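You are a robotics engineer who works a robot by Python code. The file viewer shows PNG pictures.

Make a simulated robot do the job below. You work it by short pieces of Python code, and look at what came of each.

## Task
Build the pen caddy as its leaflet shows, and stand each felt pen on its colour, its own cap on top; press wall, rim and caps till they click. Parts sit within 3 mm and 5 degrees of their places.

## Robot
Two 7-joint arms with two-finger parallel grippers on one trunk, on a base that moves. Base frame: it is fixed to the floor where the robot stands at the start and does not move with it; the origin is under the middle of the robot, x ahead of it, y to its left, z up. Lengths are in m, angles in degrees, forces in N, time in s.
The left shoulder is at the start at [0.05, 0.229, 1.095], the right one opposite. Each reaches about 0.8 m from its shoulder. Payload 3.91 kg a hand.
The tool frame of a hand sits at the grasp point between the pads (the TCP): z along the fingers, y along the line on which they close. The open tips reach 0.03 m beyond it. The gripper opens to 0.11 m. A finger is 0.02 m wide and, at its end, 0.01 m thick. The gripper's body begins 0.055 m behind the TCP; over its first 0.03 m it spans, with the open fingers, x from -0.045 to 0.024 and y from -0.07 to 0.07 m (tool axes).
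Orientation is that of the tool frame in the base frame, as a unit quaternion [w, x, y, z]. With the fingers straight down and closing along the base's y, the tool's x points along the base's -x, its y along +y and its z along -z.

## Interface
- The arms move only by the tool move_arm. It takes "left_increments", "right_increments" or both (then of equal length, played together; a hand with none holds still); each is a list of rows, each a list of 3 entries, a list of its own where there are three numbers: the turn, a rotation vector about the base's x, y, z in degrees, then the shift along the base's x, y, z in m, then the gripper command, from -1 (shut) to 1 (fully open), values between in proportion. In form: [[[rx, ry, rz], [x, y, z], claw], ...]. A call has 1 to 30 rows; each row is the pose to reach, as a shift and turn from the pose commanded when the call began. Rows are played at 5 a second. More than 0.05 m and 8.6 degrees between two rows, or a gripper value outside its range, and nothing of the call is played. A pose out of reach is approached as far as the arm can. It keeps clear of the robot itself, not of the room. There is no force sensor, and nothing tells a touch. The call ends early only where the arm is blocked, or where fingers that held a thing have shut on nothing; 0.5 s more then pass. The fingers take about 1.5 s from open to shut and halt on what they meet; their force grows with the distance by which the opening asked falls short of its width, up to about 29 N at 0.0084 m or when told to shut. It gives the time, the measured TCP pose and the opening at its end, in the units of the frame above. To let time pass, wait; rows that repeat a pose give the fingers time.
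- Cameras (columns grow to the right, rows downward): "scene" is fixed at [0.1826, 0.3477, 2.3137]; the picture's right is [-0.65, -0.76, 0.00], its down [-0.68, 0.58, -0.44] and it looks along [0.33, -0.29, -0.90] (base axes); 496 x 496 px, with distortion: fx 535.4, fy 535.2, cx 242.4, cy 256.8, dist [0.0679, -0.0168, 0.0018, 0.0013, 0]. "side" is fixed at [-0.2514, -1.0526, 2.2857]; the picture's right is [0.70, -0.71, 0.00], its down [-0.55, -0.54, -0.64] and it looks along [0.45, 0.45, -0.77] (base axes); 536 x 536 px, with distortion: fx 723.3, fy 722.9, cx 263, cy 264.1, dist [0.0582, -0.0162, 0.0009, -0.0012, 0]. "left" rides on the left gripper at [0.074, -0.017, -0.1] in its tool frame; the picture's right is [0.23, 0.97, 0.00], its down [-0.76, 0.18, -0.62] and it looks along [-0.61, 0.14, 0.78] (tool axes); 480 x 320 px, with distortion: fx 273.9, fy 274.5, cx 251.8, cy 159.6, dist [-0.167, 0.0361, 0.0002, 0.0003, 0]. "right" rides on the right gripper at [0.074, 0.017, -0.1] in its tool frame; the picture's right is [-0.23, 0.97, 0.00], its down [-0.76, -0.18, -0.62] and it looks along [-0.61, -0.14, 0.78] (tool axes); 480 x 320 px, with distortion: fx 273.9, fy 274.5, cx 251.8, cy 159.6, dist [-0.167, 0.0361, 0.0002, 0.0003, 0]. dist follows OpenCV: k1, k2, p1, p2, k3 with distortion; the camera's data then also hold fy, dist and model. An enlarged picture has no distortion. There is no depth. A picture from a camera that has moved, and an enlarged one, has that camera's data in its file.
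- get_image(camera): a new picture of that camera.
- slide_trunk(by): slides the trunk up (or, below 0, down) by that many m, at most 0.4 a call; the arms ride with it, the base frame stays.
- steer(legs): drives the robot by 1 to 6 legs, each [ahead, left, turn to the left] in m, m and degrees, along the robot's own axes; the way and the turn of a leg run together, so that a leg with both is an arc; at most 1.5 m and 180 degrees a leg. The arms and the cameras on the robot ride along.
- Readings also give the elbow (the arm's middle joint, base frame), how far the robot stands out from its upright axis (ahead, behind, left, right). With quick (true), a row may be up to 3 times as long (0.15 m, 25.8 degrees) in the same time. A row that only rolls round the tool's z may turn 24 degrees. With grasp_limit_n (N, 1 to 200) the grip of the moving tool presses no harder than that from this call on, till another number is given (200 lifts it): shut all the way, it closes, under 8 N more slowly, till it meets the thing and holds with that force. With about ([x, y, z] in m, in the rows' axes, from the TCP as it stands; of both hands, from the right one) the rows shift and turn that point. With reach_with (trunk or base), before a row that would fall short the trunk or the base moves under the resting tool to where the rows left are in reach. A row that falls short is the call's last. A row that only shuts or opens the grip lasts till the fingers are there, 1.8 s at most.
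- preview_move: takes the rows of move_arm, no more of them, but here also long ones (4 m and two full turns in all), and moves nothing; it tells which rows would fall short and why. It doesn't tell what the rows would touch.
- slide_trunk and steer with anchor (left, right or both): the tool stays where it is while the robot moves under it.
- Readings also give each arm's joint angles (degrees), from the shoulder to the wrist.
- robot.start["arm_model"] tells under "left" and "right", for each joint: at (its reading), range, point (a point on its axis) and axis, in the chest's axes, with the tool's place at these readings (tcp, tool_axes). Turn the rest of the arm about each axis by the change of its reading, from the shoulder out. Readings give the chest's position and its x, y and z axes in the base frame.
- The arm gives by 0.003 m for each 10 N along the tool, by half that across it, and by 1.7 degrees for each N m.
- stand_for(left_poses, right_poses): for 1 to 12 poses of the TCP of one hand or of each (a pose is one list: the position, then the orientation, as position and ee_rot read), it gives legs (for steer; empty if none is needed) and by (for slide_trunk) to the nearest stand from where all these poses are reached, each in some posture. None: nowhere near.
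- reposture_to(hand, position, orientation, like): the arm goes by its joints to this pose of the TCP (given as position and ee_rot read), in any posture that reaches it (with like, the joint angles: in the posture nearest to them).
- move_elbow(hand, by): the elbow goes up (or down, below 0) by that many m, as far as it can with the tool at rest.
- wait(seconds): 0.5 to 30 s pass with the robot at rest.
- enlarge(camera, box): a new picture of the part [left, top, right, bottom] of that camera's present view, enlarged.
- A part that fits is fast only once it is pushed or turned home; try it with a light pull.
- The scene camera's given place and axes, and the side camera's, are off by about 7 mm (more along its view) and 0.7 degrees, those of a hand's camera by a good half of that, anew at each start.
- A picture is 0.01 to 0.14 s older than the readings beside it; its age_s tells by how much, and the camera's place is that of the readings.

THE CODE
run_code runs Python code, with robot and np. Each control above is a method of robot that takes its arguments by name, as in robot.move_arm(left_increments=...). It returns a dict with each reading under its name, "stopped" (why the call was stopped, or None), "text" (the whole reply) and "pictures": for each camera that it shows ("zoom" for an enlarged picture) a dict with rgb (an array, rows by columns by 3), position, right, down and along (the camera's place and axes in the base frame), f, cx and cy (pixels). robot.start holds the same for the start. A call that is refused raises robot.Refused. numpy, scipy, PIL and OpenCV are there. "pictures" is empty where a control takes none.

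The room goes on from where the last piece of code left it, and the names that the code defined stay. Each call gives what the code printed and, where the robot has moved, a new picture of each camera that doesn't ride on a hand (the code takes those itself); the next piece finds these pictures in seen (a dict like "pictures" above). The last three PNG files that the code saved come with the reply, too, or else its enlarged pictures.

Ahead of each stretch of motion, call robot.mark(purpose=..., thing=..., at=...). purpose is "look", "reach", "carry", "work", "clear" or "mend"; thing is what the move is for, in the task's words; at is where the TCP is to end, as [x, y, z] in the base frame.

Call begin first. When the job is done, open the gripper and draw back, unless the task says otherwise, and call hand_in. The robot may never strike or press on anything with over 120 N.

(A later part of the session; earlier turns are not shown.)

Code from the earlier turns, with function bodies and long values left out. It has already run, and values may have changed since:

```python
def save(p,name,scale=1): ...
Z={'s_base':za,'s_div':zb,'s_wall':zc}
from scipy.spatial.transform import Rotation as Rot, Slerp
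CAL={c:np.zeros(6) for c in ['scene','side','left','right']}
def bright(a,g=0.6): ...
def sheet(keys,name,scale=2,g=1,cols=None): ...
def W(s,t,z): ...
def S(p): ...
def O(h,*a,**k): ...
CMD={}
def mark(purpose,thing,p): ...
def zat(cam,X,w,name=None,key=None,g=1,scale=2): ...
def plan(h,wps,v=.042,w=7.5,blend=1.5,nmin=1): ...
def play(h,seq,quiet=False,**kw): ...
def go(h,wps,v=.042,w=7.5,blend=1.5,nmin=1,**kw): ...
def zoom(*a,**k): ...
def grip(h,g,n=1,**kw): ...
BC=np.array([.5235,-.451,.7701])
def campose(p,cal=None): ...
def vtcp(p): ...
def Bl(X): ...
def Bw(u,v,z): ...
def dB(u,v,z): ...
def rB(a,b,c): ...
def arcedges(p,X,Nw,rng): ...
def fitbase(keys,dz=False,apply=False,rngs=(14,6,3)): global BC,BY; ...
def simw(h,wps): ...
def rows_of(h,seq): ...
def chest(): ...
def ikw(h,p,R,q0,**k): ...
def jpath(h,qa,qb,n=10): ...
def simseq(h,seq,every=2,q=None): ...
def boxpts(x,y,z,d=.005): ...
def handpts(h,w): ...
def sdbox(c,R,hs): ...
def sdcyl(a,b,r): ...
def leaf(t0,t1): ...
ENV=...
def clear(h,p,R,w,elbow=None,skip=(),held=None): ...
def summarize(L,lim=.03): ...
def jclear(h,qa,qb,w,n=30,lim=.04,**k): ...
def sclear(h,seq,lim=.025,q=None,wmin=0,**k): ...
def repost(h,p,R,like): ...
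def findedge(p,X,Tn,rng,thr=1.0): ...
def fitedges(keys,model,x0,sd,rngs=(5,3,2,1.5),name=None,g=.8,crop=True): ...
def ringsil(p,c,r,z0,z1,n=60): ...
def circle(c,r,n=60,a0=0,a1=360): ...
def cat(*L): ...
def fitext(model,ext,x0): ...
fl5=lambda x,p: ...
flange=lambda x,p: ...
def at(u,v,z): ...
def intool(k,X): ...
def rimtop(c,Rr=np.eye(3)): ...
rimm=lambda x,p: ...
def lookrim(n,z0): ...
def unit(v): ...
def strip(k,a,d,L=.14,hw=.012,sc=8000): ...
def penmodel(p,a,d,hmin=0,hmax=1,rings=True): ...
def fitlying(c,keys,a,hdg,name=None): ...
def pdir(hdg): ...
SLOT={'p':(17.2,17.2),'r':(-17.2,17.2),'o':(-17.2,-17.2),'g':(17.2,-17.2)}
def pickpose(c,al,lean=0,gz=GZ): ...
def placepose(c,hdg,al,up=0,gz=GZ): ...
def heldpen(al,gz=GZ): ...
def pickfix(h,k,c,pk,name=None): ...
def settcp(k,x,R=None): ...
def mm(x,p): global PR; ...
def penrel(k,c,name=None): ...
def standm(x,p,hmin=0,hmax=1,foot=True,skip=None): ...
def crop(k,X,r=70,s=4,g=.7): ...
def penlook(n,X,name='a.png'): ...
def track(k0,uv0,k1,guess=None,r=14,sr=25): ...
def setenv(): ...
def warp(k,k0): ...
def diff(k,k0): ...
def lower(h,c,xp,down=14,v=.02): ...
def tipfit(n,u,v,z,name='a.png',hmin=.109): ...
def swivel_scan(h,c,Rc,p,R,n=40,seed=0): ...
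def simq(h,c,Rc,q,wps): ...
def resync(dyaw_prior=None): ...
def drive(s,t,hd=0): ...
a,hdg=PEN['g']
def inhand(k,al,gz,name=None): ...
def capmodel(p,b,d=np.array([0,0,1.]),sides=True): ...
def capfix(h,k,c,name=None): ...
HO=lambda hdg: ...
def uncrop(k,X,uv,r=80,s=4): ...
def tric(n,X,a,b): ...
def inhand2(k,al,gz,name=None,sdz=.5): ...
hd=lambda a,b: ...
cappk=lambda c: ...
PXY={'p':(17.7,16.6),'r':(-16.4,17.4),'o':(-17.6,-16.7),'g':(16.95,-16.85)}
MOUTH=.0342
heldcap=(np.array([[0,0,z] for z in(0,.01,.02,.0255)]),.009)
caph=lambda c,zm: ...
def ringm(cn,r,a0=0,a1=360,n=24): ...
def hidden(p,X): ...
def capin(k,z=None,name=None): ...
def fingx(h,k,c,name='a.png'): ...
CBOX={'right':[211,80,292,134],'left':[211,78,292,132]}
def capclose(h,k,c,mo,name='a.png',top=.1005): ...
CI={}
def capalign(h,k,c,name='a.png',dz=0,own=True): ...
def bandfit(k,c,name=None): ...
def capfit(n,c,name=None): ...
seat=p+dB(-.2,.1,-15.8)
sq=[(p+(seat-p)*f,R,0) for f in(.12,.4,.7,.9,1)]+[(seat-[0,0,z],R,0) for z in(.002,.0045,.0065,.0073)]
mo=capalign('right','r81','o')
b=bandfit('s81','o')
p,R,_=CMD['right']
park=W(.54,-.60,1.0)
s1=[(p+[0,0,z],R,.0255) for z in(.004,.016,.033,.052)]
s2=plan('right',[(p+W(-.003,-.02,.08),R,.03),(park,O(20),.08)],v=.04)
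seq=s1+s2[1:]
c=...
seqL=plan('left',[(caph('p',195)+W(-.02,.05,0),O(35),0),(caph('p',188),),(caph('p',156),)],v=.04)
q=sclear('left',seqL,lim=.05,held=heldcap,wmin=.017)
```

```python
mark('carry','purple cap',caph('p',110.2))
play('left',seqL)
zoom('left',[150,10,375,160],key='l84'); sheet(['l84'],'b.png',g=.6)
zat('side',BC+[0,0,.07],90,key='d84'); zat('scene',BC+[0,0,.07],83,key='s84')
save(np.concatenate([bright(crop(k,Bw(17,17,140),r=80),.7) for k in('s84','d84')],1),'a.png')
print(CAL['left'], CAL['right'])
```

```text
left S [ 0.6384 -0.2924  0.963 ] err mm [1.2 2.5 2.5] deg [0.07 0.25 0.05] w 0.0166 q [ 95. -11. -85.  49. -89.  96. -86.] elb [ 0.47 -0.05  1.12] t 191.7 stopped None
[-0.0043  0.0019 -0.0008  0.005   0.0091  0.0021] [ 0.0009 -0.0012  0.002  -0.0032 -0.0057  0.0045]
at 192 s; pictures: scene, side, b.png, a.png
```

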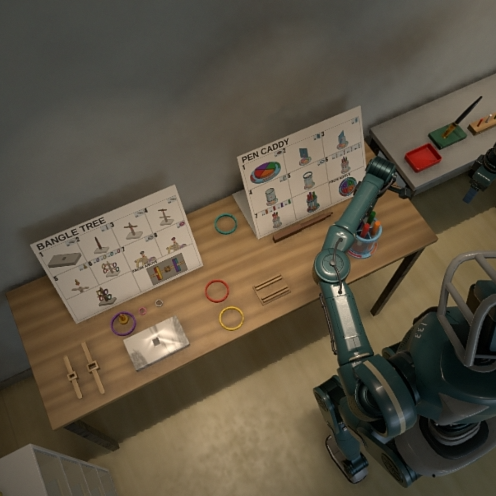

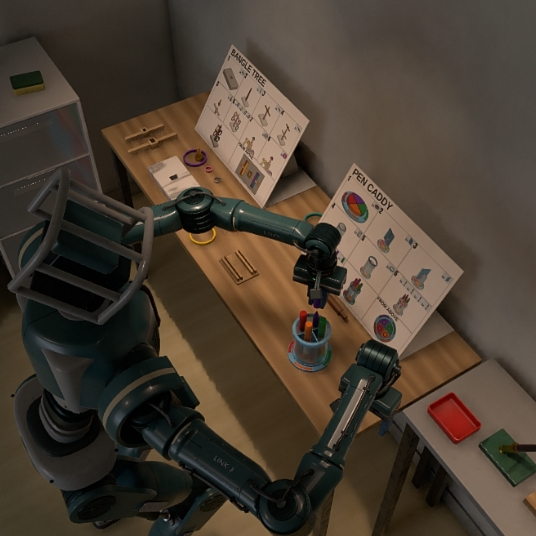

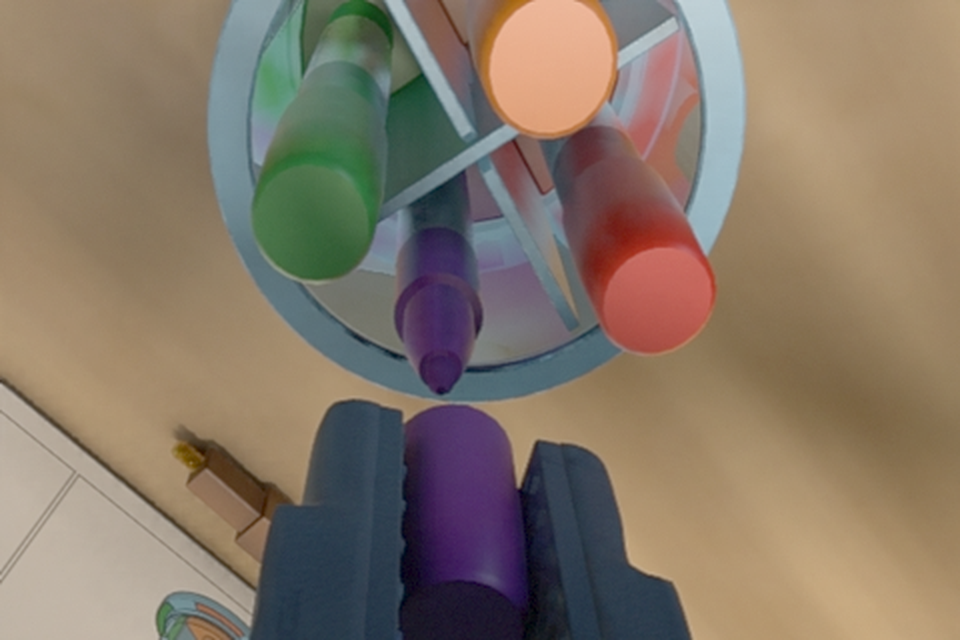

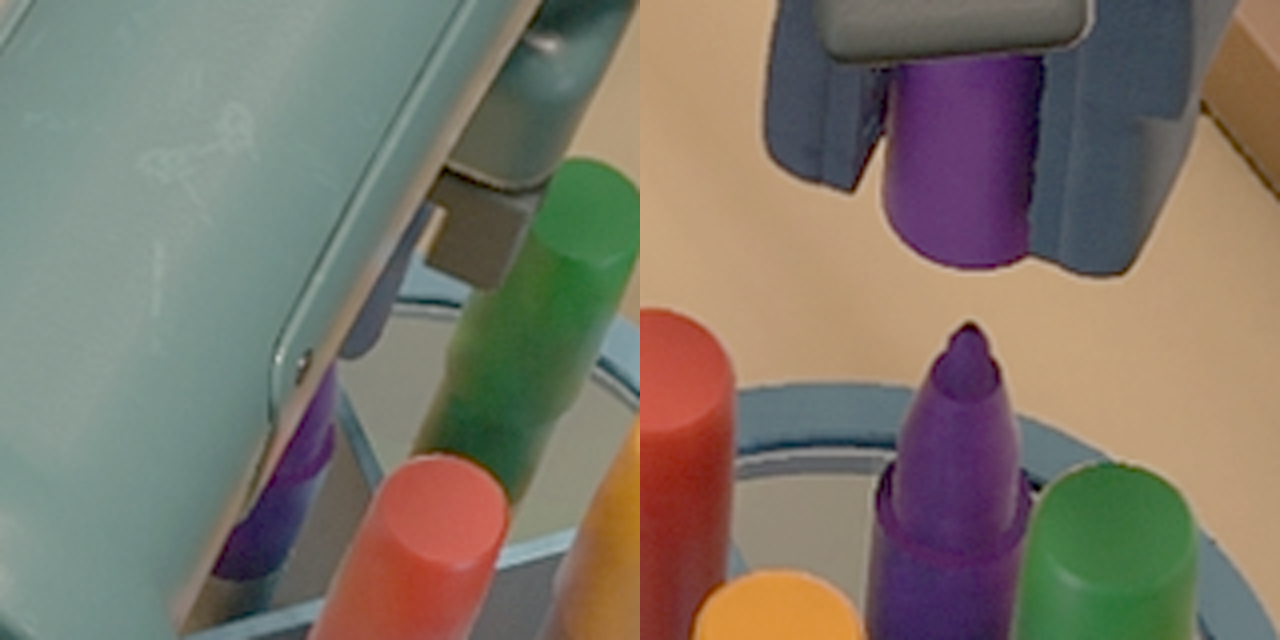

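```python
def lalign(k,x0,name='a.png',own=True,rngs=(7,4,2,1.2,1)):
    settcp(k,CMD['left'][0]); xt,Rt=vtcp(Z[k]); p=Z[k]; o=campose(p)[0]; c0=Bw(*PXY['p'],130)
    A=[ringm(Bw(0,0,97.2),.046,n=60)]+[ringm(Bw(*PXY[b],150),.0077,n=16) for b in 'gro']
    if own: A+=[penmodel(p,Bw(*PXY['p'],9.7),np.array([0,0,1.]),.07,.118),ringm(Bw(*PXY['p'],110.2),.008,135,315,n=9)]
    X=np.vstack([a[0] for a in A]); T=np.vstack([a[1] for a in A]); m=~hidden(p,X); X,T=X[m],T[m]
    tr=lambda x,X: c0+(X-c0)@rB(*x[3:]).T+dB(*x[:3])
    x=fitedges([k],lambda x,p:(tr(x,X),T),x0,[4,4,4,.3,.3,.5],rngs=rngs,name=name,g=.6)
    M=xt+Rt@CI['p']/1000; mo=Bl(c0+rB(*x[3:]).T@(M-c0-dB(*x[:3])))
    print('mouth in caddy frame',mo.round(2),'mouth minus pen (tool x,y)',(dB(*(mo[:2]-PXY['p']),0)@Rt*1000).round(2)[:2]); return x,mo
zoom('left',[195,92,325,178],key='l84c'); settcp('l84c',CMD['left'][0]); xt,Rt=vtcp(Z['l84c'])
def m(x,p):
    d=Rt@unit([np.radians(x[3]),np.radians(x[4]),-1]); b=xt+Rt@x[:3]/1000; X,T=capmodel(p,b,d)
    t=np.radians(np.arange(0,360,20))[:,None]; X2=b+.04*d+.0076*(np.cos(t)*Rt[:,0]+np.sin(t)*Rt[:,1]); T2=-np.sin(t)*Rt[:,0]+np.cos(t)*Rt[:,1]
    sd=X[26:]; mk=((sd-b)@Rt[:,1])>0
    return np.vstack([X[1:12],sd[mk],X2]),np.vstack([T[1:12],T[26:][mk],T2])
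xi=fitedges(['l84c'],m,[0,0,33.4,0,0],[3,3,3,.3,.3],rngs=(7,4,2,1.2,.8),name='b.png',g=.5)
CI['p']=xi[:3]
xl,mo=lalign('l84',[-1,-2,-2,0,0,0])
def sidecap(k,mo,name=None):
    def m(x,p):
        X,T=capmodel(p,Bw(*mo)+O(35)[:,:2]@x/1000); return X[2:11],T[2:11]
    return fitedges([k],m,[0,0],[3,3],rngs=(4,3,2,1.5),name=name)
print('side camera: shift of that estimate at the same height',sidecap('d84',mo))
def fedge(k,name=None):
    p0,R,_=CMD['left']; zs=np.linspace(.002,.024,8)
    x=fitedges([k],lambda x,p:(p0+np.array([[x[0]/1000+.0107,.012,z] for z in zs])@R.T,np.tile(R[:,2],(8,1))),[-2],[3],rngs=(4,3,2,1.5),name=name,g=.6)
    print('finger centre minus pen along tool x',((p0-Bw(*PXY['p'],0))@R[:,0]*1000+x[0]).round(2))
fedge('s84','c.png')
```

```text
fit [-1.36  0.37 37.76 -1.52  0.1 ] n [26] inl 25
fit [-0.19 -2.92 -2.63 -0.27  0.24 -0.33] n [104] inl 90
mouth in caddy frame [ 18.36  20.53 155.08] mouth minus pen (tool x,y) [-3.25  2.3 ]
fit [-0.48 -0.18] n [9] inl 8
side camera: shift of that estimate at the same height [-0.4814 -0.1818]
fit [-2.52] n [8] inl 8
finger centre minus pen along tool x -2.52
at 192 s; pictures: b.png, a.png, c.png
```

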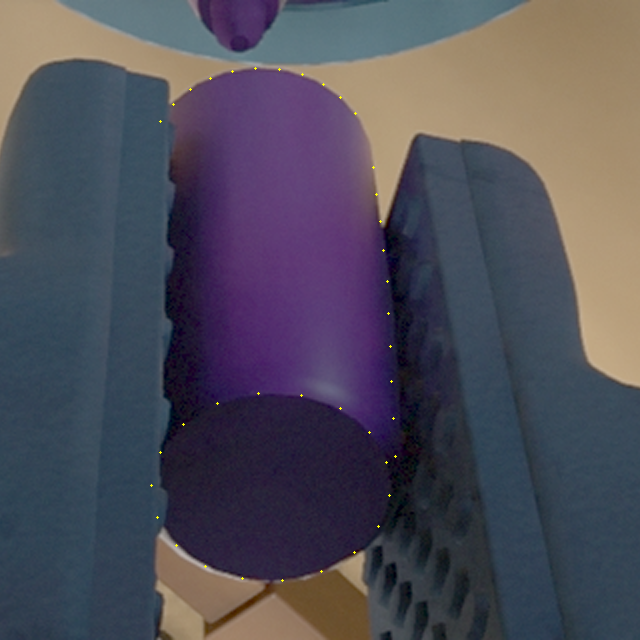

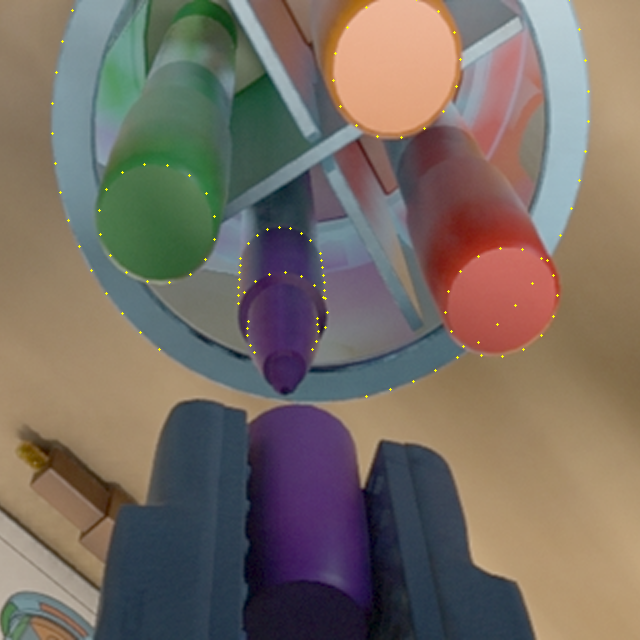

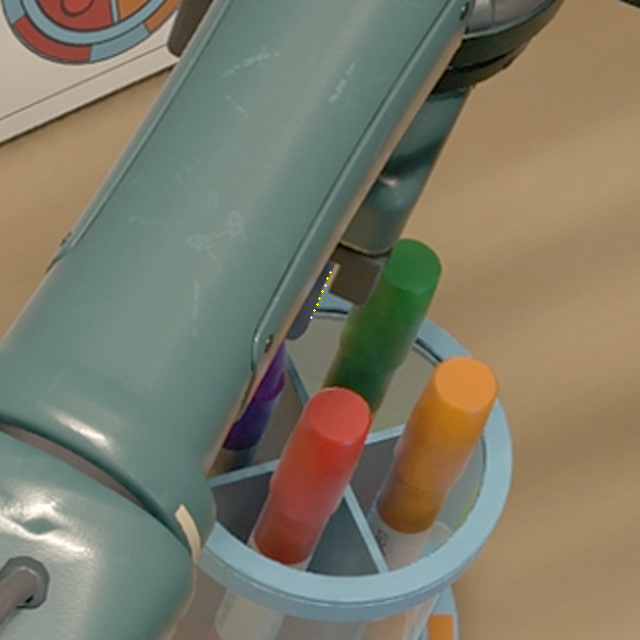

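```python
def fullcap(k,side,name=None,x0=[0,0,34,0,0]):
    xt,Rt=vtcp(Z[k])
    def m(x,p):
        d=Rt@unit([np.radians(x[3]),np.radians(x[4]),-1]); b=xt+Rt@x[:3]/1000; X,T=capmodel(p,b,d)
        t=np.radians(np.arange(0,360,20))[:,None]; X2=b+.04*d+.0076*(np.cos(t)*Rt[:,0]+np.sin(t)*Rt[:,1]); T2=-np.sin(t)*Rt[:,0]+np.cos(t)*Rt[:,1]
        sd=X[26:]; mk=((sd-b)@Rt[:,1])*side>0
        return np.vstack([X[1:12],sd[mk],X2]),np.vstack([T[1:12],T[26:][mk],T2])
    return fitedges([k],m,x0,[3,3,3,2,2],rngs=(4,2,1.2,.8),name=name,g=.5)
for k in('r65','r74','r82'): fullcap(k,-1,'a.png' if k=='r74' else None)
fullcap('l84c',1,x0=xi)
for k,zz in(('r57',86.7),('r66',79.2),('r75',79.2)): fullcap(k,-1,x0=[.5,0,zz,0,0])
print([ (k,S(vtcp(Z[k])[0]).round(4)) for k in('l41_a','l41_b','l42_a','l43_a')])
a=bright(Z['l42_a']['rgb'],.6); b=bright(Z['l58']['rgb'],.6); c=bright(Z['r76']['rgb'],.6)[:,::-1]
save(np.concatenate([a,b,c],1),'b.png',1)
```

```text
fit [-0.94  0.3  36.02 -0.91 -0.32] n [27] inl 27
fit [-1.08 -0.43 35.05 -0.94 -0.34] n [27] inl 26
fit [-0.04 -0.05 36.3  -2.58 -0.54] n [29] inl 29
fit [-1.58  0.45 38.31 -1.84  0.32] n [25] inl 25
fit [-0.38 -0.52 88.67 -0.33 -0.11] n [29] inl 28
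fit [ 0.31  0.18 80.92 -0.14 -0.33] n [29] inl 28
Traceback (most recent call last):
  File "code147", line 11, in <module>
    for k,zz in(('r57',86.7),('r66',79.2),('r75',79.2)): fullcap(k,-1,x0=[.5,0,zz,0,0])
                                                         ~~~~~~~^^^^^^^^^^^^^^^^^^^^^^^
  File "code147", line 8, in fullcap
    return fitedges([k],m,x0,[3,3,3,2,2],rngs=(4,2,1.2,.8),name=name,g=.5)
  File "code50", line 16, in fitedges
    x=least_squares(f,x,loss='soft_l1' if rng>2.5 else 'cauchy').x
      ~~~~~~~~~~~~~^^^^^^^^^^^^^^^^^^^^^^^^^^^^^^^^^^^^^^^^^^^^^
  File "code50", line 15, in <lambda>
    f=lambda x: np.concatenate([((proj(p,model(x,p)[0][i],1)-m)*n).sum(1)/(.4*s) for p,(i,m,n),s in zip(ps,E,sc)]+[(x-x0)/sd])
                                         ~~~~~~~~~~~~~^^^
IndexError: index 38 is out of bounds for axis 0 with size 38
at 192 s; pictures: a.png
```

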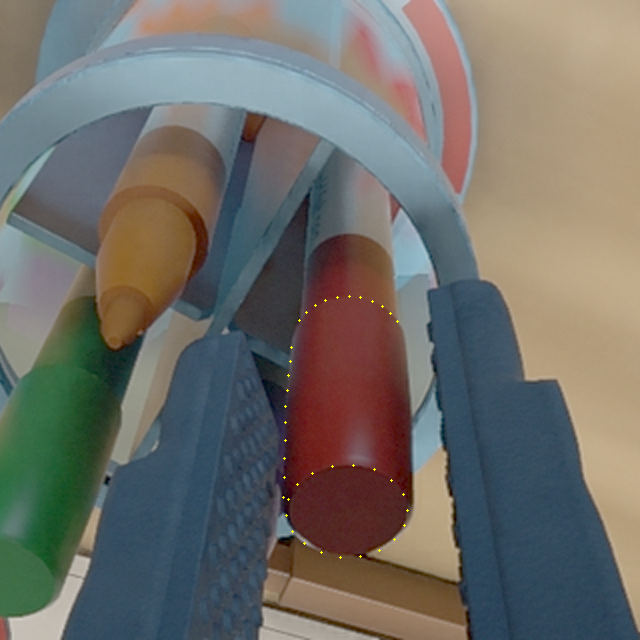

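```python
CI['p']=capin('l84c',z=36.6)
p,R,_=CMD['left']
cor=dB(-.3,-2.9,0)
go('left',[(p+cor+[0,0,-.009],R),(p+cor+[0,0,-.027],R)],v=.012,blend=.6)
zoom('left',[150,10,375,160],key='l85'); xl,mo=lalign('l85',xl)
CBOX['left']=[216,76,297,130]
def lclose(k,mo,name='b.png'):
    global MOUTH
    m0=MOUTH; MOUTH=.0366
    try: return capclose('left',k,'p',mo,name=name)
    finally: MOUTH=m0
off=lclose('l85c',mo)
zat('side',BC+[0,0,.07],90,key='d85'); zat('scene',BC+[0,0,.07],83,key='s85')
sidecap('d85',mo); fedge('s85')
save(np.concatenate([bright(crop(k,Bw(17,17,125),r=80),.7) for k in('s85','d85')],1),'c.png')
```

```text
fit [-0.94  0.14 36.6 ] n [10] inl 10
left S [ 0.6369 -0.2969  0.9357] err mm [0.  1.  2.2] deg [-0.04  0.23  0.05] w 0.0166 q [ 92. -11. -87.  49. -90.  94. -85.] elb [ 0.47 -0.05  1.11] t 193.0 stopped None
fit [-0.29 -1.68 -2.06 -0.14  0.03 -0.21] n [85] inl 75
mouth in caddy frame [ 18.13  16.09 128.66] mouth minus pen (tool x,y) [ 0.06 -0.66]
fit [-0.88  0.23 36.6 ] n [6] inl 6
fit [-0.26 -0.15] n [20] inl 17
mouth minus pen (tool x,y) [ 0.32 -0.52]
fit [0.02 0.13] n [8] inl 7
fit [-1.56] n [8] inl 8
finger centre minus pen along tool x 0.71
at 193 s; pictures: scene, side, a.png, b.png, c.png
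```

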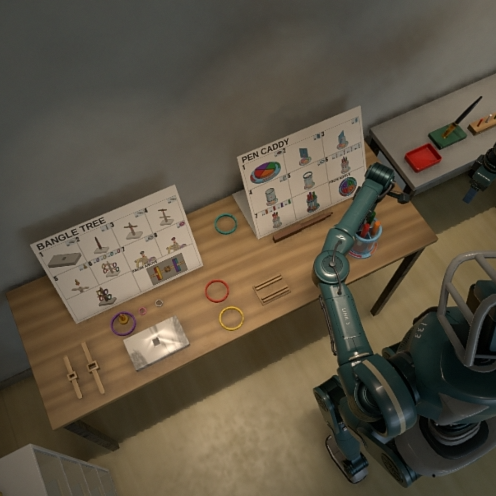

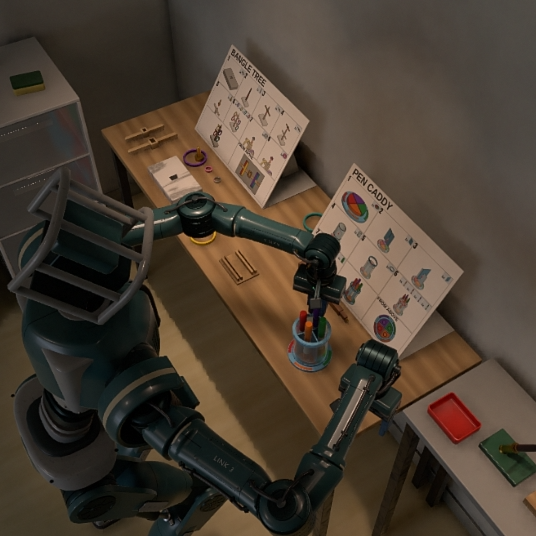

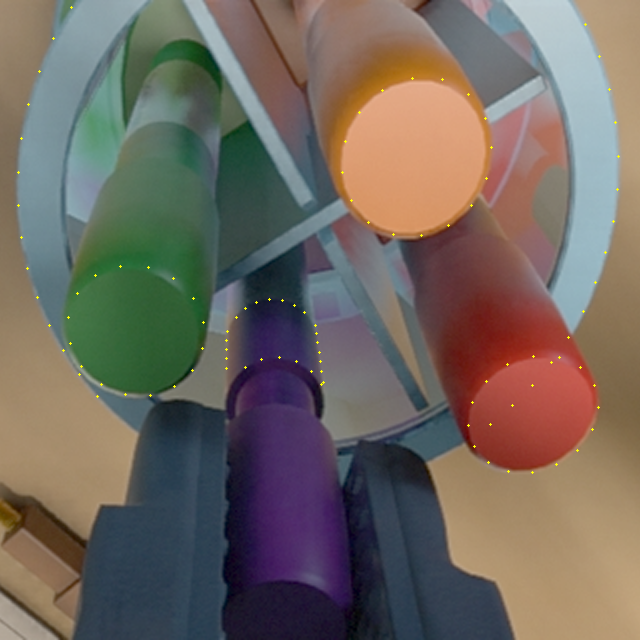

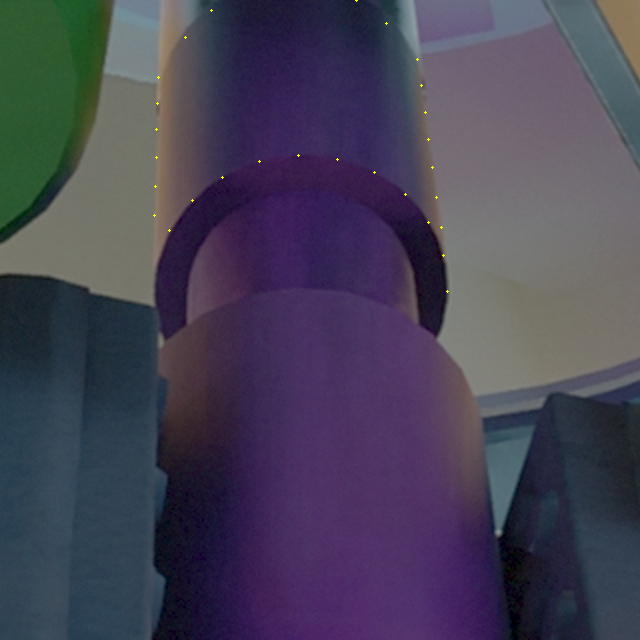

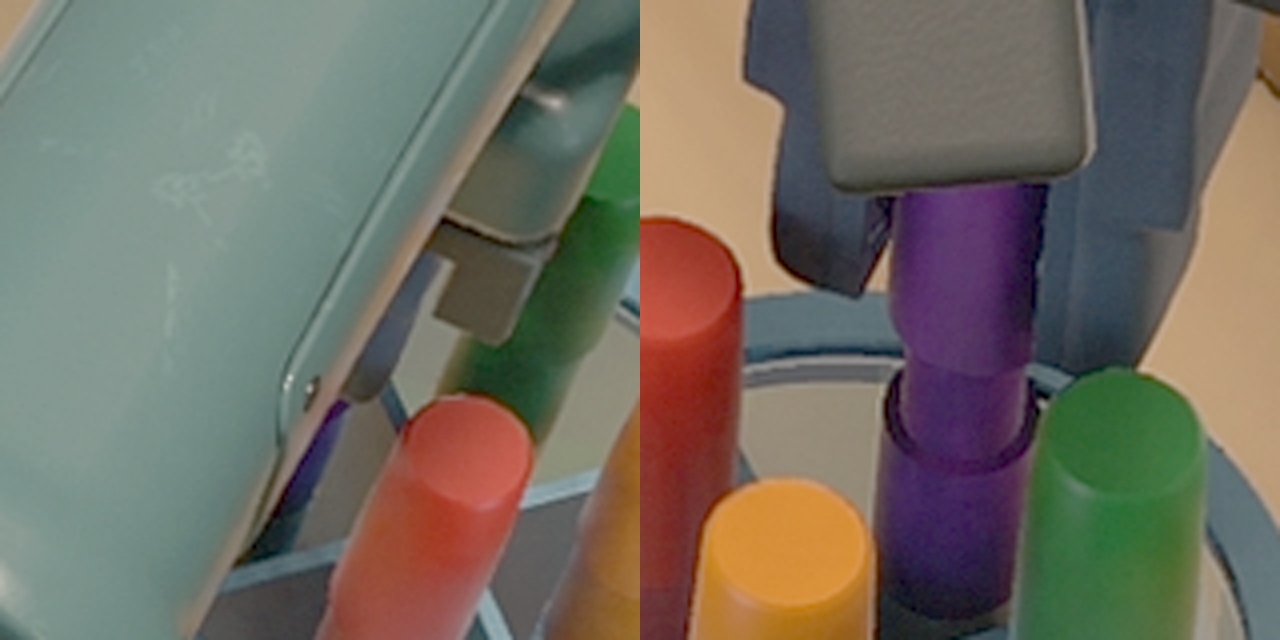

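```python
p,R,_=CMD['left']
cor=dB(-.2,.55,0)
go('left',[(p+cor+[0,0,-.004],R),(p+cor+[0,0,-.0184],R)],v=.006,blend=.5)
seat=CMD['left'][0].copy()
zoom('left',[150,10,375,160],key='l86'); xl,mo=lalign('l86',xl,own=False)
zoom('left',CBOX['left'],key='l86c')
save(np.concatenate([bright(Z['l86c']['rgb'],.55),bright(Z['r62c']['rgb'],.55)[:,::-1]],1),'b.png',1)
zat('side',BC+[0,0,.07],90,key='d86'); zat('scene',BC+[0,0,.07],83,key='s86')
save(np.concatenate([bright(crop(k,Bw(17,17,115),r=80),.7) for k in('d85','d86')],1),'c.png')
```

```text
left S [ 0.6379 -0.297   0.917 ] err mm [0.9 0.  1.9] deg [-0.02  0.11  0.05] w 0.0166 q [ 90. -11. -88.  50. -91.  92. -85.] elb [ 0.47 -0.05  1.1 ] t 194.4 stopped None
fit [-0.15 -2.05 -2.31  0.14  0.27 -0.78] n [56] inl 49
mouth in caddy frame [ 17.9   17.01 110.51] mouth minus pen (tool x,y) [-0.43  0.15]
at 194 s; pictures: scene, side, a.png, b.png, c.png
```

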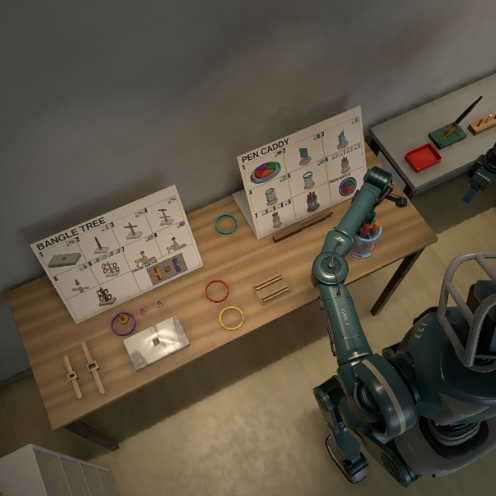

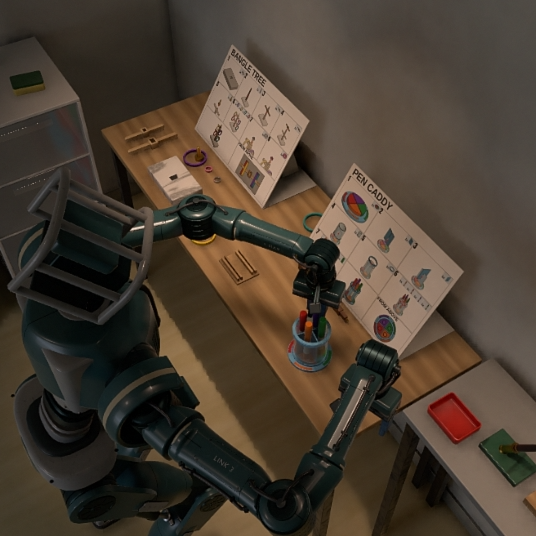

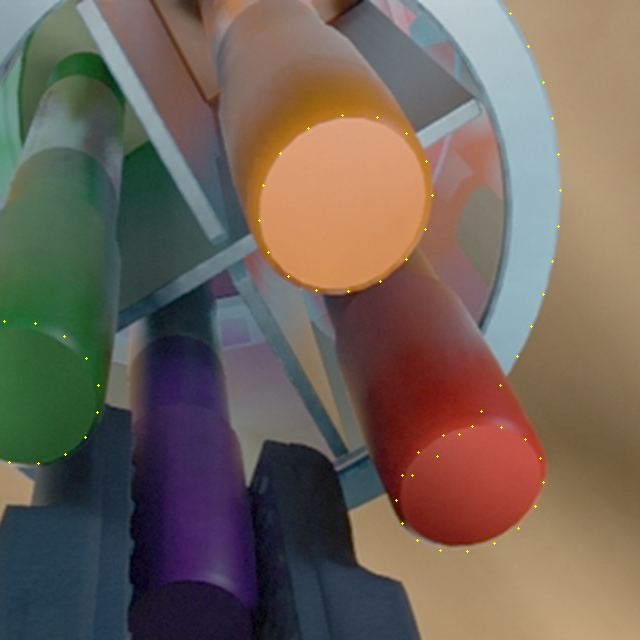

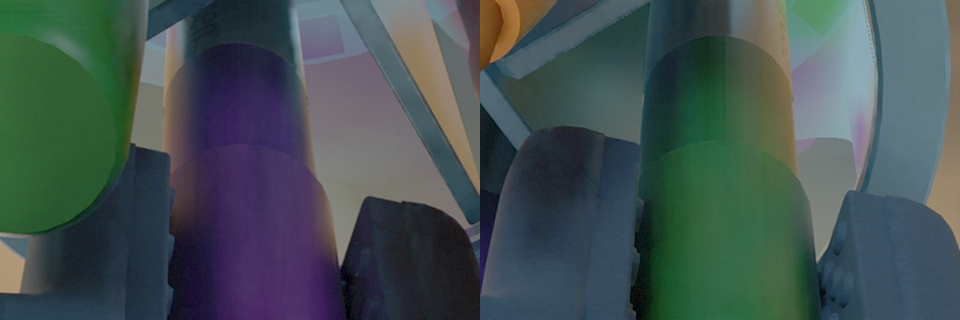

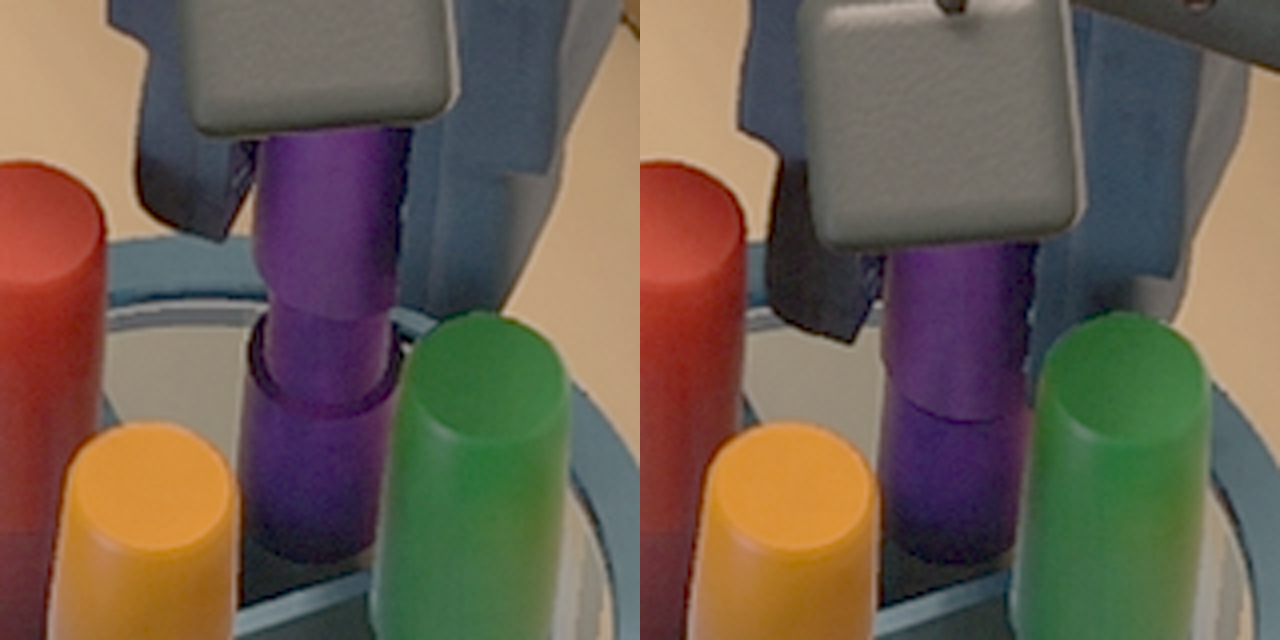

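```python
seat=seat+dB(-.1,-.15,-.6)
mark('work','press the purple cap till it clicks',seat-[0,0,.0073])
go('left',[(seat+dB(0,0,-7.3),R)],v=.003)
zoom('left',CBOX['left'],key='l87c'); zat('side',BC+[0,0,.07],90,key='d87')
mark('work','light pull on the purple cap',seat+[0,0,.0035])
go('left',[(seat+dB(0,0,3.7),R)],v=.005)
zoom('left',[150,10,375,160],key='l88'); xl,mo=lalign('l88',xl,own=False)
zoom('left',CBOX['left'],key='l88c'); sheet(['l86c','l87c','l88c'],'b.png',g=.5,scale=1,cols=2)
zat('side',BC+[0,0,.07],90,key='d88'); zat('scene',BC+[0,0,.07],83,key='s88'); fedge('s88'); fitbase(['d88'])
save(np.concatenate([bright(crop(k,Bw(17,17,110),r=60),.6) for k in('d86','d87','d88')],1),'c.png')
```

```text
left S [ 0.6376 -0.2978  0.9148] err mm [ 0.7 -0.6  7.6] deg [-0.09 -0.13 -0.06] w 0.0166 q [ 90. -11. -88.  50. -91.  92. -85.] elb [ 0.47 -0.05  1.1 ] t 195.9 stopped None
left S [ 0.638  -0.2966  0.9197] err mm [1.3 0.5 1.5] deg [-0.02  0.11 -0.06] w 0.0166 q [ 91. -11. -87.  50. -91.  92. -85.] elb [ 0.47 -0.05  1.1 ] t 197.1 stopped None
fit [ 0.24 -2.2  -2.11  0.12  0.25 -0.87] n [52] inl 48
mouth in caddy frame [ 17.39  16.96 113.4 ] mouth minus pen (tool x,y) [-0.04  0.47]
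fit [-1.54] n [8] inl 7
finger centre minus pen along tool x 0.66
base shift (u,v,z) mm [-0.14 -0.05  0.  ] yaw 0.03 n [63] med px 0.23
at 197 s; pictures: scene, side, a.png, b.png, c.png
```

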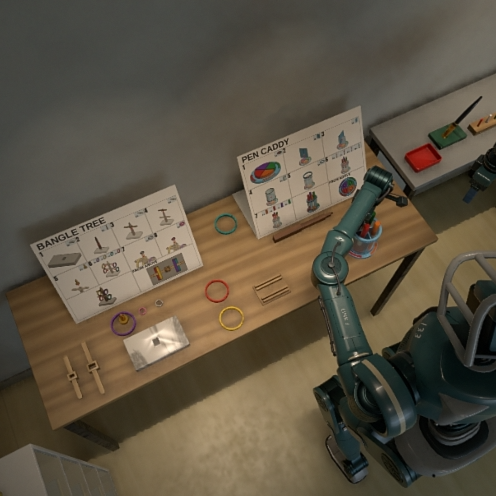

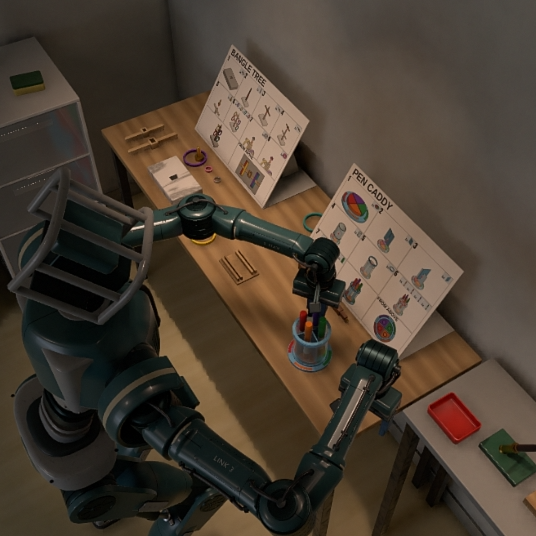

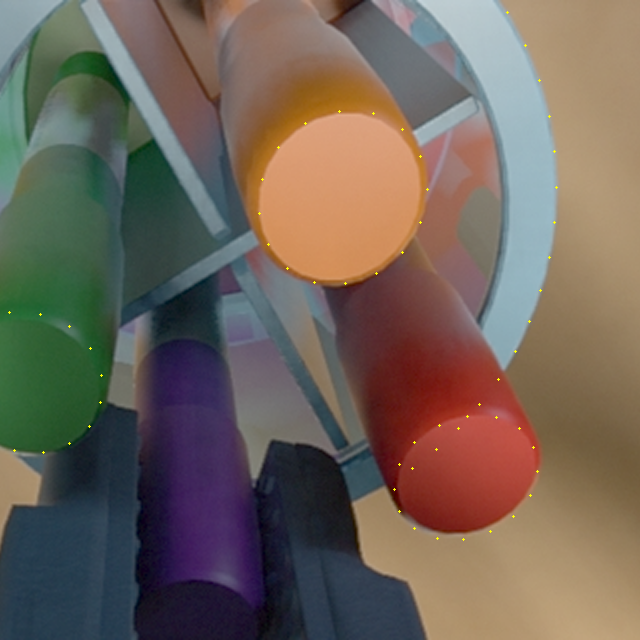

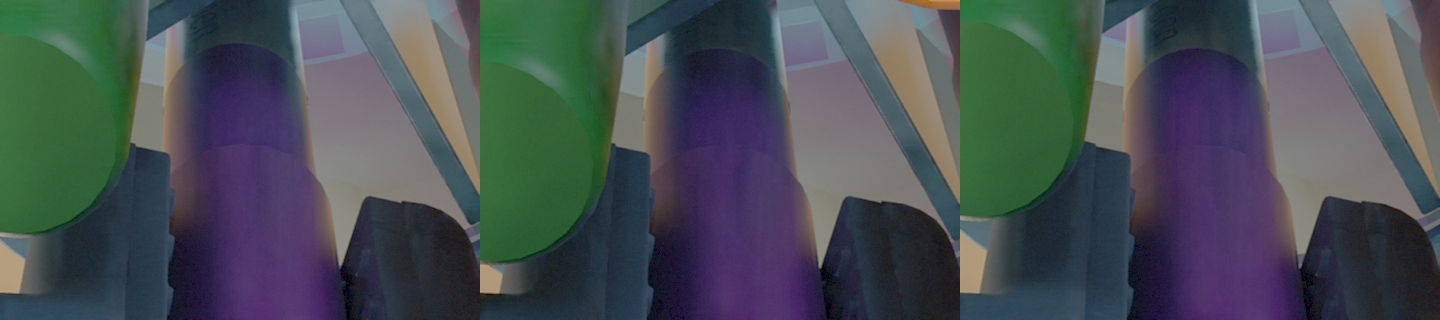

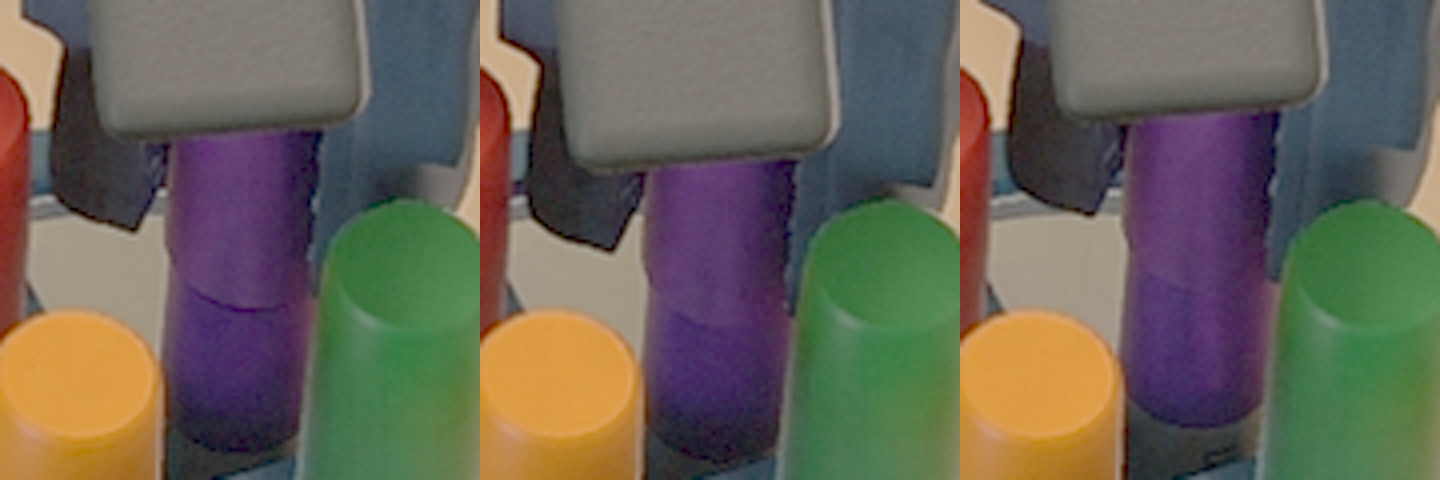

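```python
p=CMD['left'][0]
mark('carry','purple felt pen with its cap',p-[0,0,.0052])
go('left',[(p+dB(0,.1,-5.2),R)],v=.004)
zoom('left',[150,10,375,160],key='l89'); xl,mo=lalign('l89',xl,own=False)
zoom('left',CBOX['left'],key='l89c'); sheet(['l87c','l88c','l89c'],'b.png',g=.5,scale=1,cols=2)
zat('side',BC+[0,0,.07],90,key='d89'); zat('scene',BC+[0,0,.07],83,key='s89'); fedge('s89')
save(np.concatenate([bright(crop(k,Bw(17,17,110),r=60),.6) for k in('d85','d87','d89')],1),'c.png')
```

```text
left S [ 0.6368 -0.297   0.9146] err mm [0.  0.3 1.6] deg [-0.13  0.09 -0.06] w 0.0166 q [ 90. -10. -88.  50. -91.  92. -85.] elb [ 0.47 -0.05  1.1 ] t 198.1 stopped None
fit [ 0.83 -2.21 -2.17  0.08  0.32 -0.82] n [56] inl 47
mouth in caddy frame [ 16.85  17.1  108.27] mouth minus pen (tool x,y) [0.25 0.96]
fit [-1.31] n [6] inl 4
finger centre minus pen along tool x 0.81
at 198 s; pictures: scene, side, a.png, b.png, c.png
```

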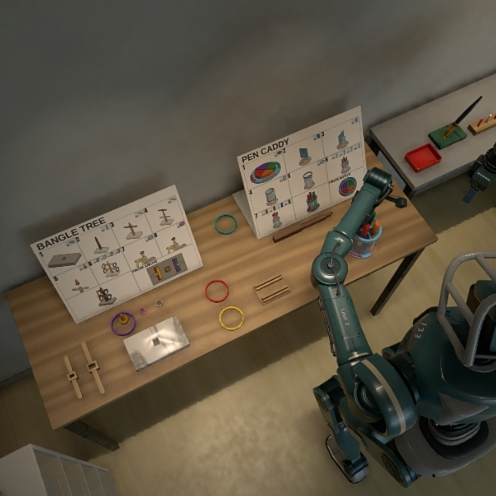

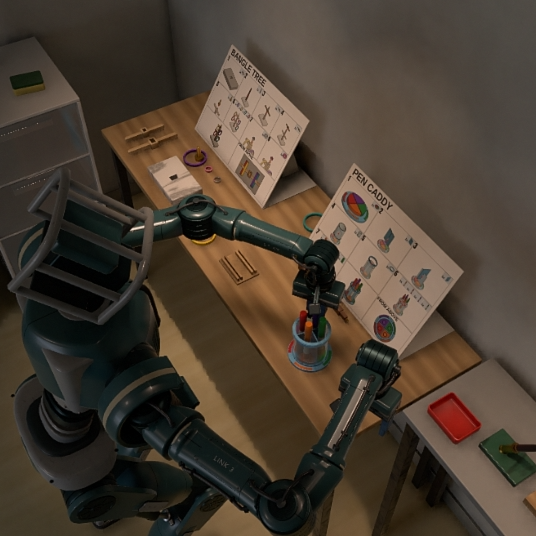

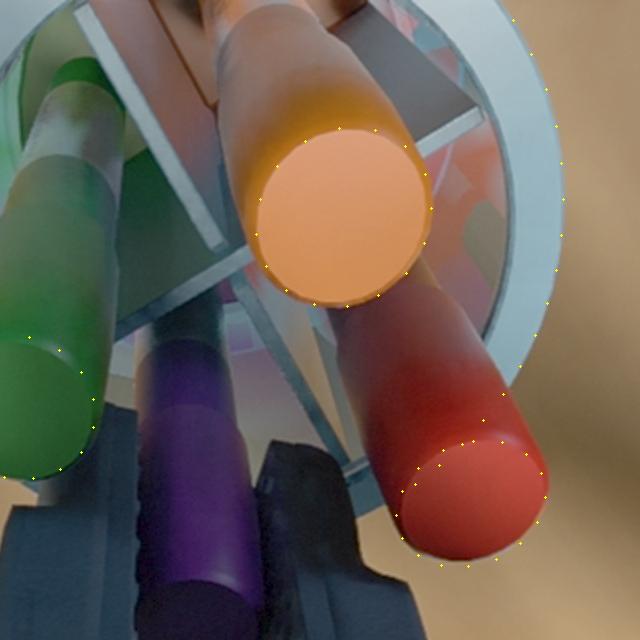

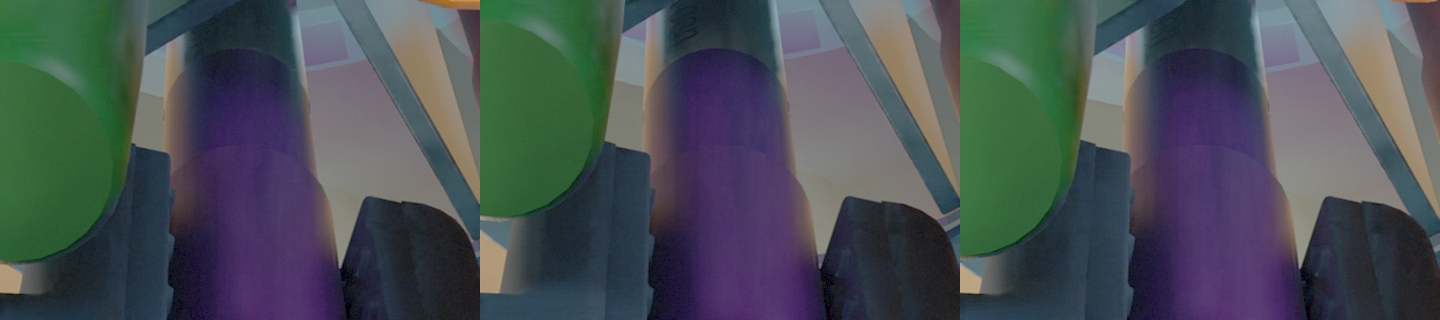

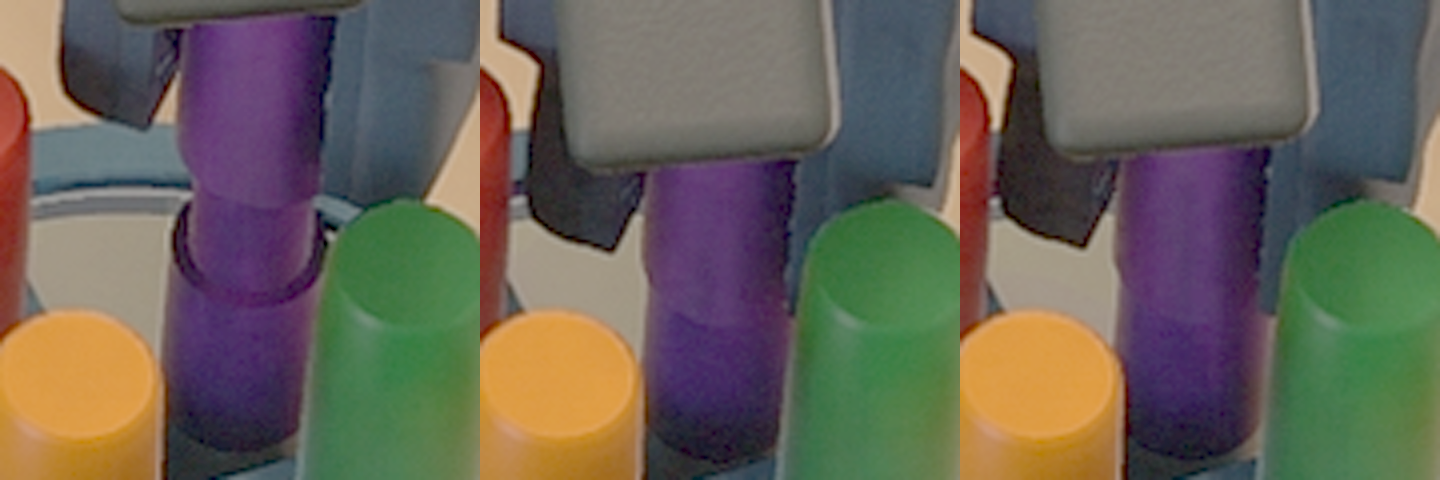

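```python
parkL=W(.50,-.02,1.0)
mark('clear','purple cap',parkL)
grip('left',.026)
zoom('left',[140,30,380,190],'b.png',key='l90',g=.6)
zat('side',BC+[0,0,.07],90,key='d90')
save(np.concatenate([bright(crop(k,Bw(10,10,115),r=80),.6) for k in('d89','d90')],1),'c.png')
p,R,_=CMD['left']
s1=[(p+[0,0,z]-R[:,0]*x,R,.026) for z,x in((.004,.001),(.016,.002),(.033,.003),(.052,.003))]
CMD['left']=s1[-1]
s2=plan('left',[(p+W(-.003,.02,.08),R,.03),(parkL,O(20),.08)],v=.04)
CMD['left']=(p,R,.026)
seq=s1+s2[1:]
print([round(float(np.linalg.norm(b[0]-a[0])),3) for a,b in zip(seq,seq[1:])])
ENV['pstand']=sdcyl(Bw(16.9,17.1,90),Bw(16.9,17.1,150.5),.009)
sclear('left',[(a+dB(0,2.1,1.6),b,g) for a,b,g in seq],lim=.03)
print(robot.preview_move(left_increments=rows_of('left',seq))['text'])
```

```text
left S [ 0.6369 -0.297   0.9146] err mm [0.1 0.3 1.6] deg [-0.13  0.09 -0.06] w 0.0257 q [ 90. -10. -88.  50. -91.  92. -85.] elb [ 0.47 -0.05  1.1 ] t 198.7 stopped None
[0.012, 0.017, 0.019, 0.039, 0.04, 0.04, 0.04, 0.04, 0.04, 0.04, 0.03, 0.01]
end q [111.  50. -95. 118. -73.  94. -92.] worst ik 0.0001
   ('finger', 'caddy') 23.1 mm at 0/12
   ('finger', 'pstand') 3.3 mm at 0/12
   ('finger', 'rstand') 4.0 mm at 0/12
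   ('finger', 'gstand') 4.7 mm at 0/12
every row is in reach
at 199 s; pictures: scene, side, b.png, c.png
```

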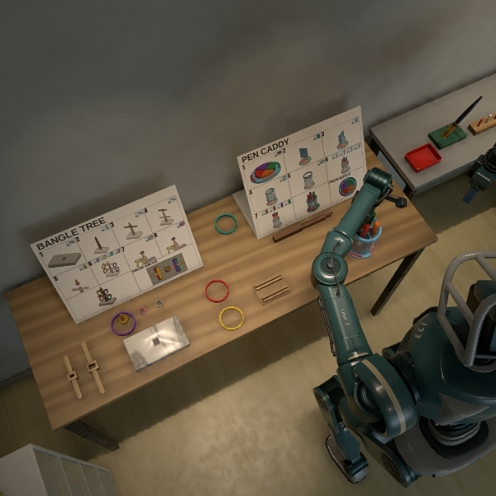

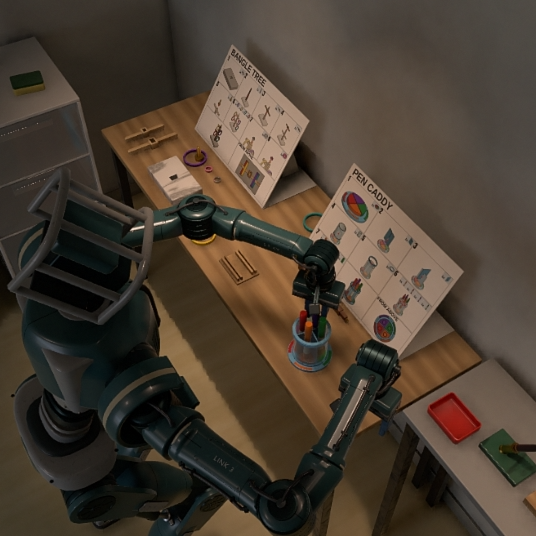

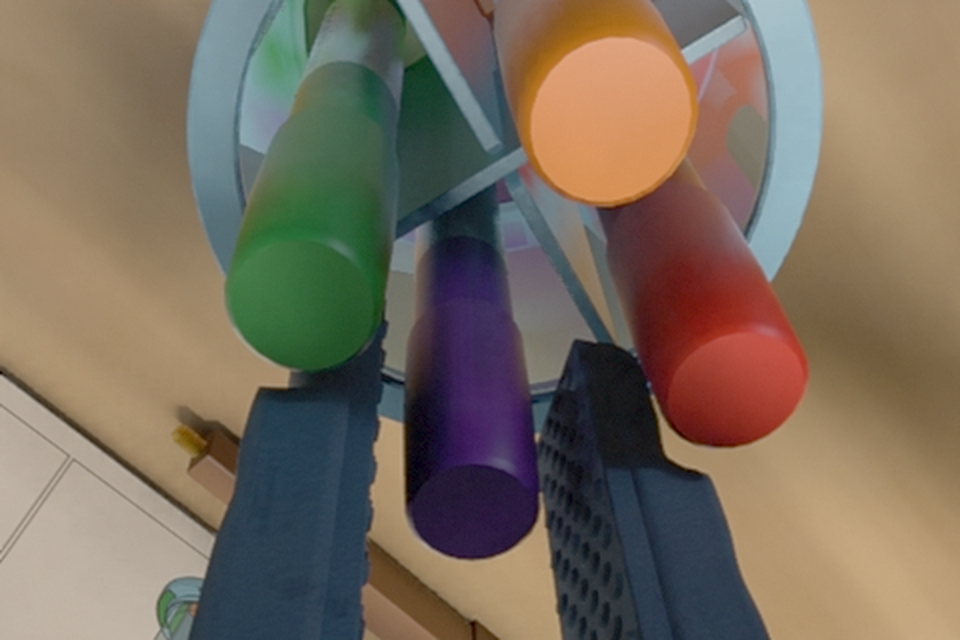

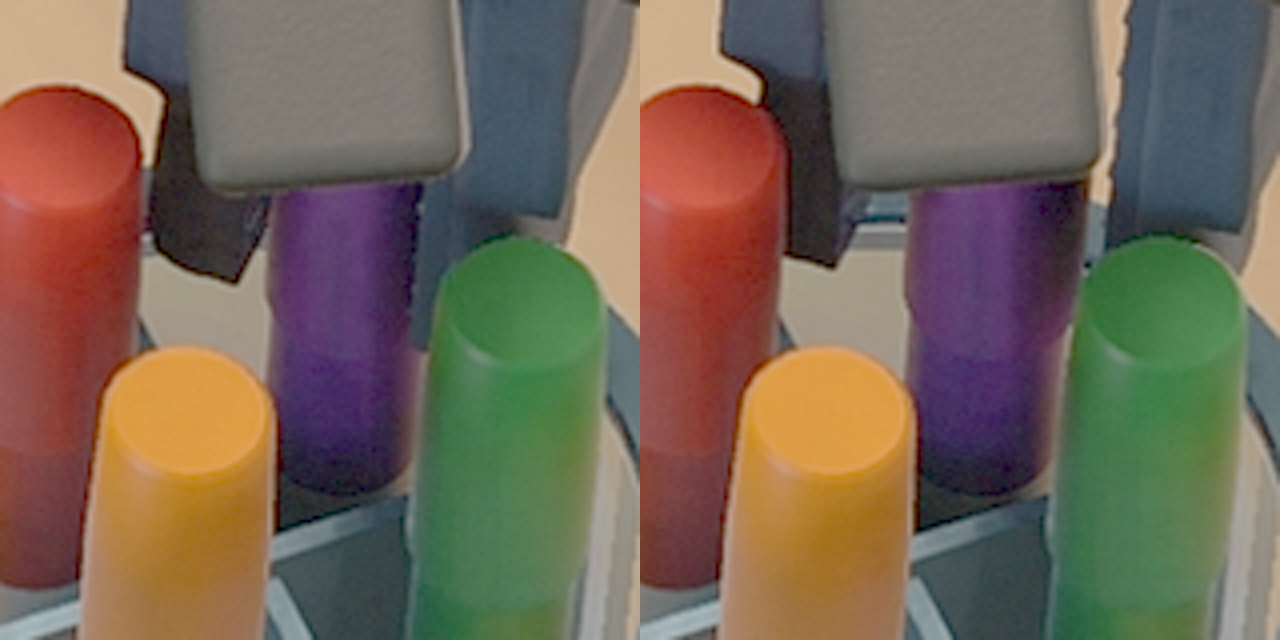

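```python
play('left',seq)
zat('side',BC+[0,0,.07],90,key='d91'); zat('scene',BC+[0,0,.07],83,key='s91')
fitbase(['s91','d91'])
for c in 'prog':
    x=capfit(91,c); print(c,'off spot mm',(x[:2]-SLOT[c]).round(2))
sheet(['s91'],'a.png',g=.75); sheet(['d91'],'b.png',g=.75)
zoom('scene',[232,100,372,240],'c.png',key='leafend',g=.8)
```

```text
left S [ 0.5007 -0.0212  1.0016] err mm [ 0.4 -1.3  1.6] deg [0.1  0.24 0.27] w 0.0794 q [ 98.  48. -80. 118. -77. 101. -89.] elb [0.38 0.25 1.13] t 201.7 stopped None
base shift (u,v,z) mm [0.02 0.01 0.  ] yaw -0.0 n [70, 63] med px 0.28
fit [ 16.39  16.2  110.14] n [40, 44] inl 57
p off spot mm [-0.81 -1.  ]
fit [-16.84  16.89 110.29] n [46, 36] inl 53
r off spot mm [ 0.36 -0.31]
fit [-17.59 -16.59 109.97] n [45, 38] inl 51
o off spot mm [-0.39  0.61]
fit [ 17.72 -16.63 110.33] n [38, 34] inl 56
g off spot mm [0.52 0.57]
at 202 s; pictures: scene, side, a.png, b.png, c.png
```

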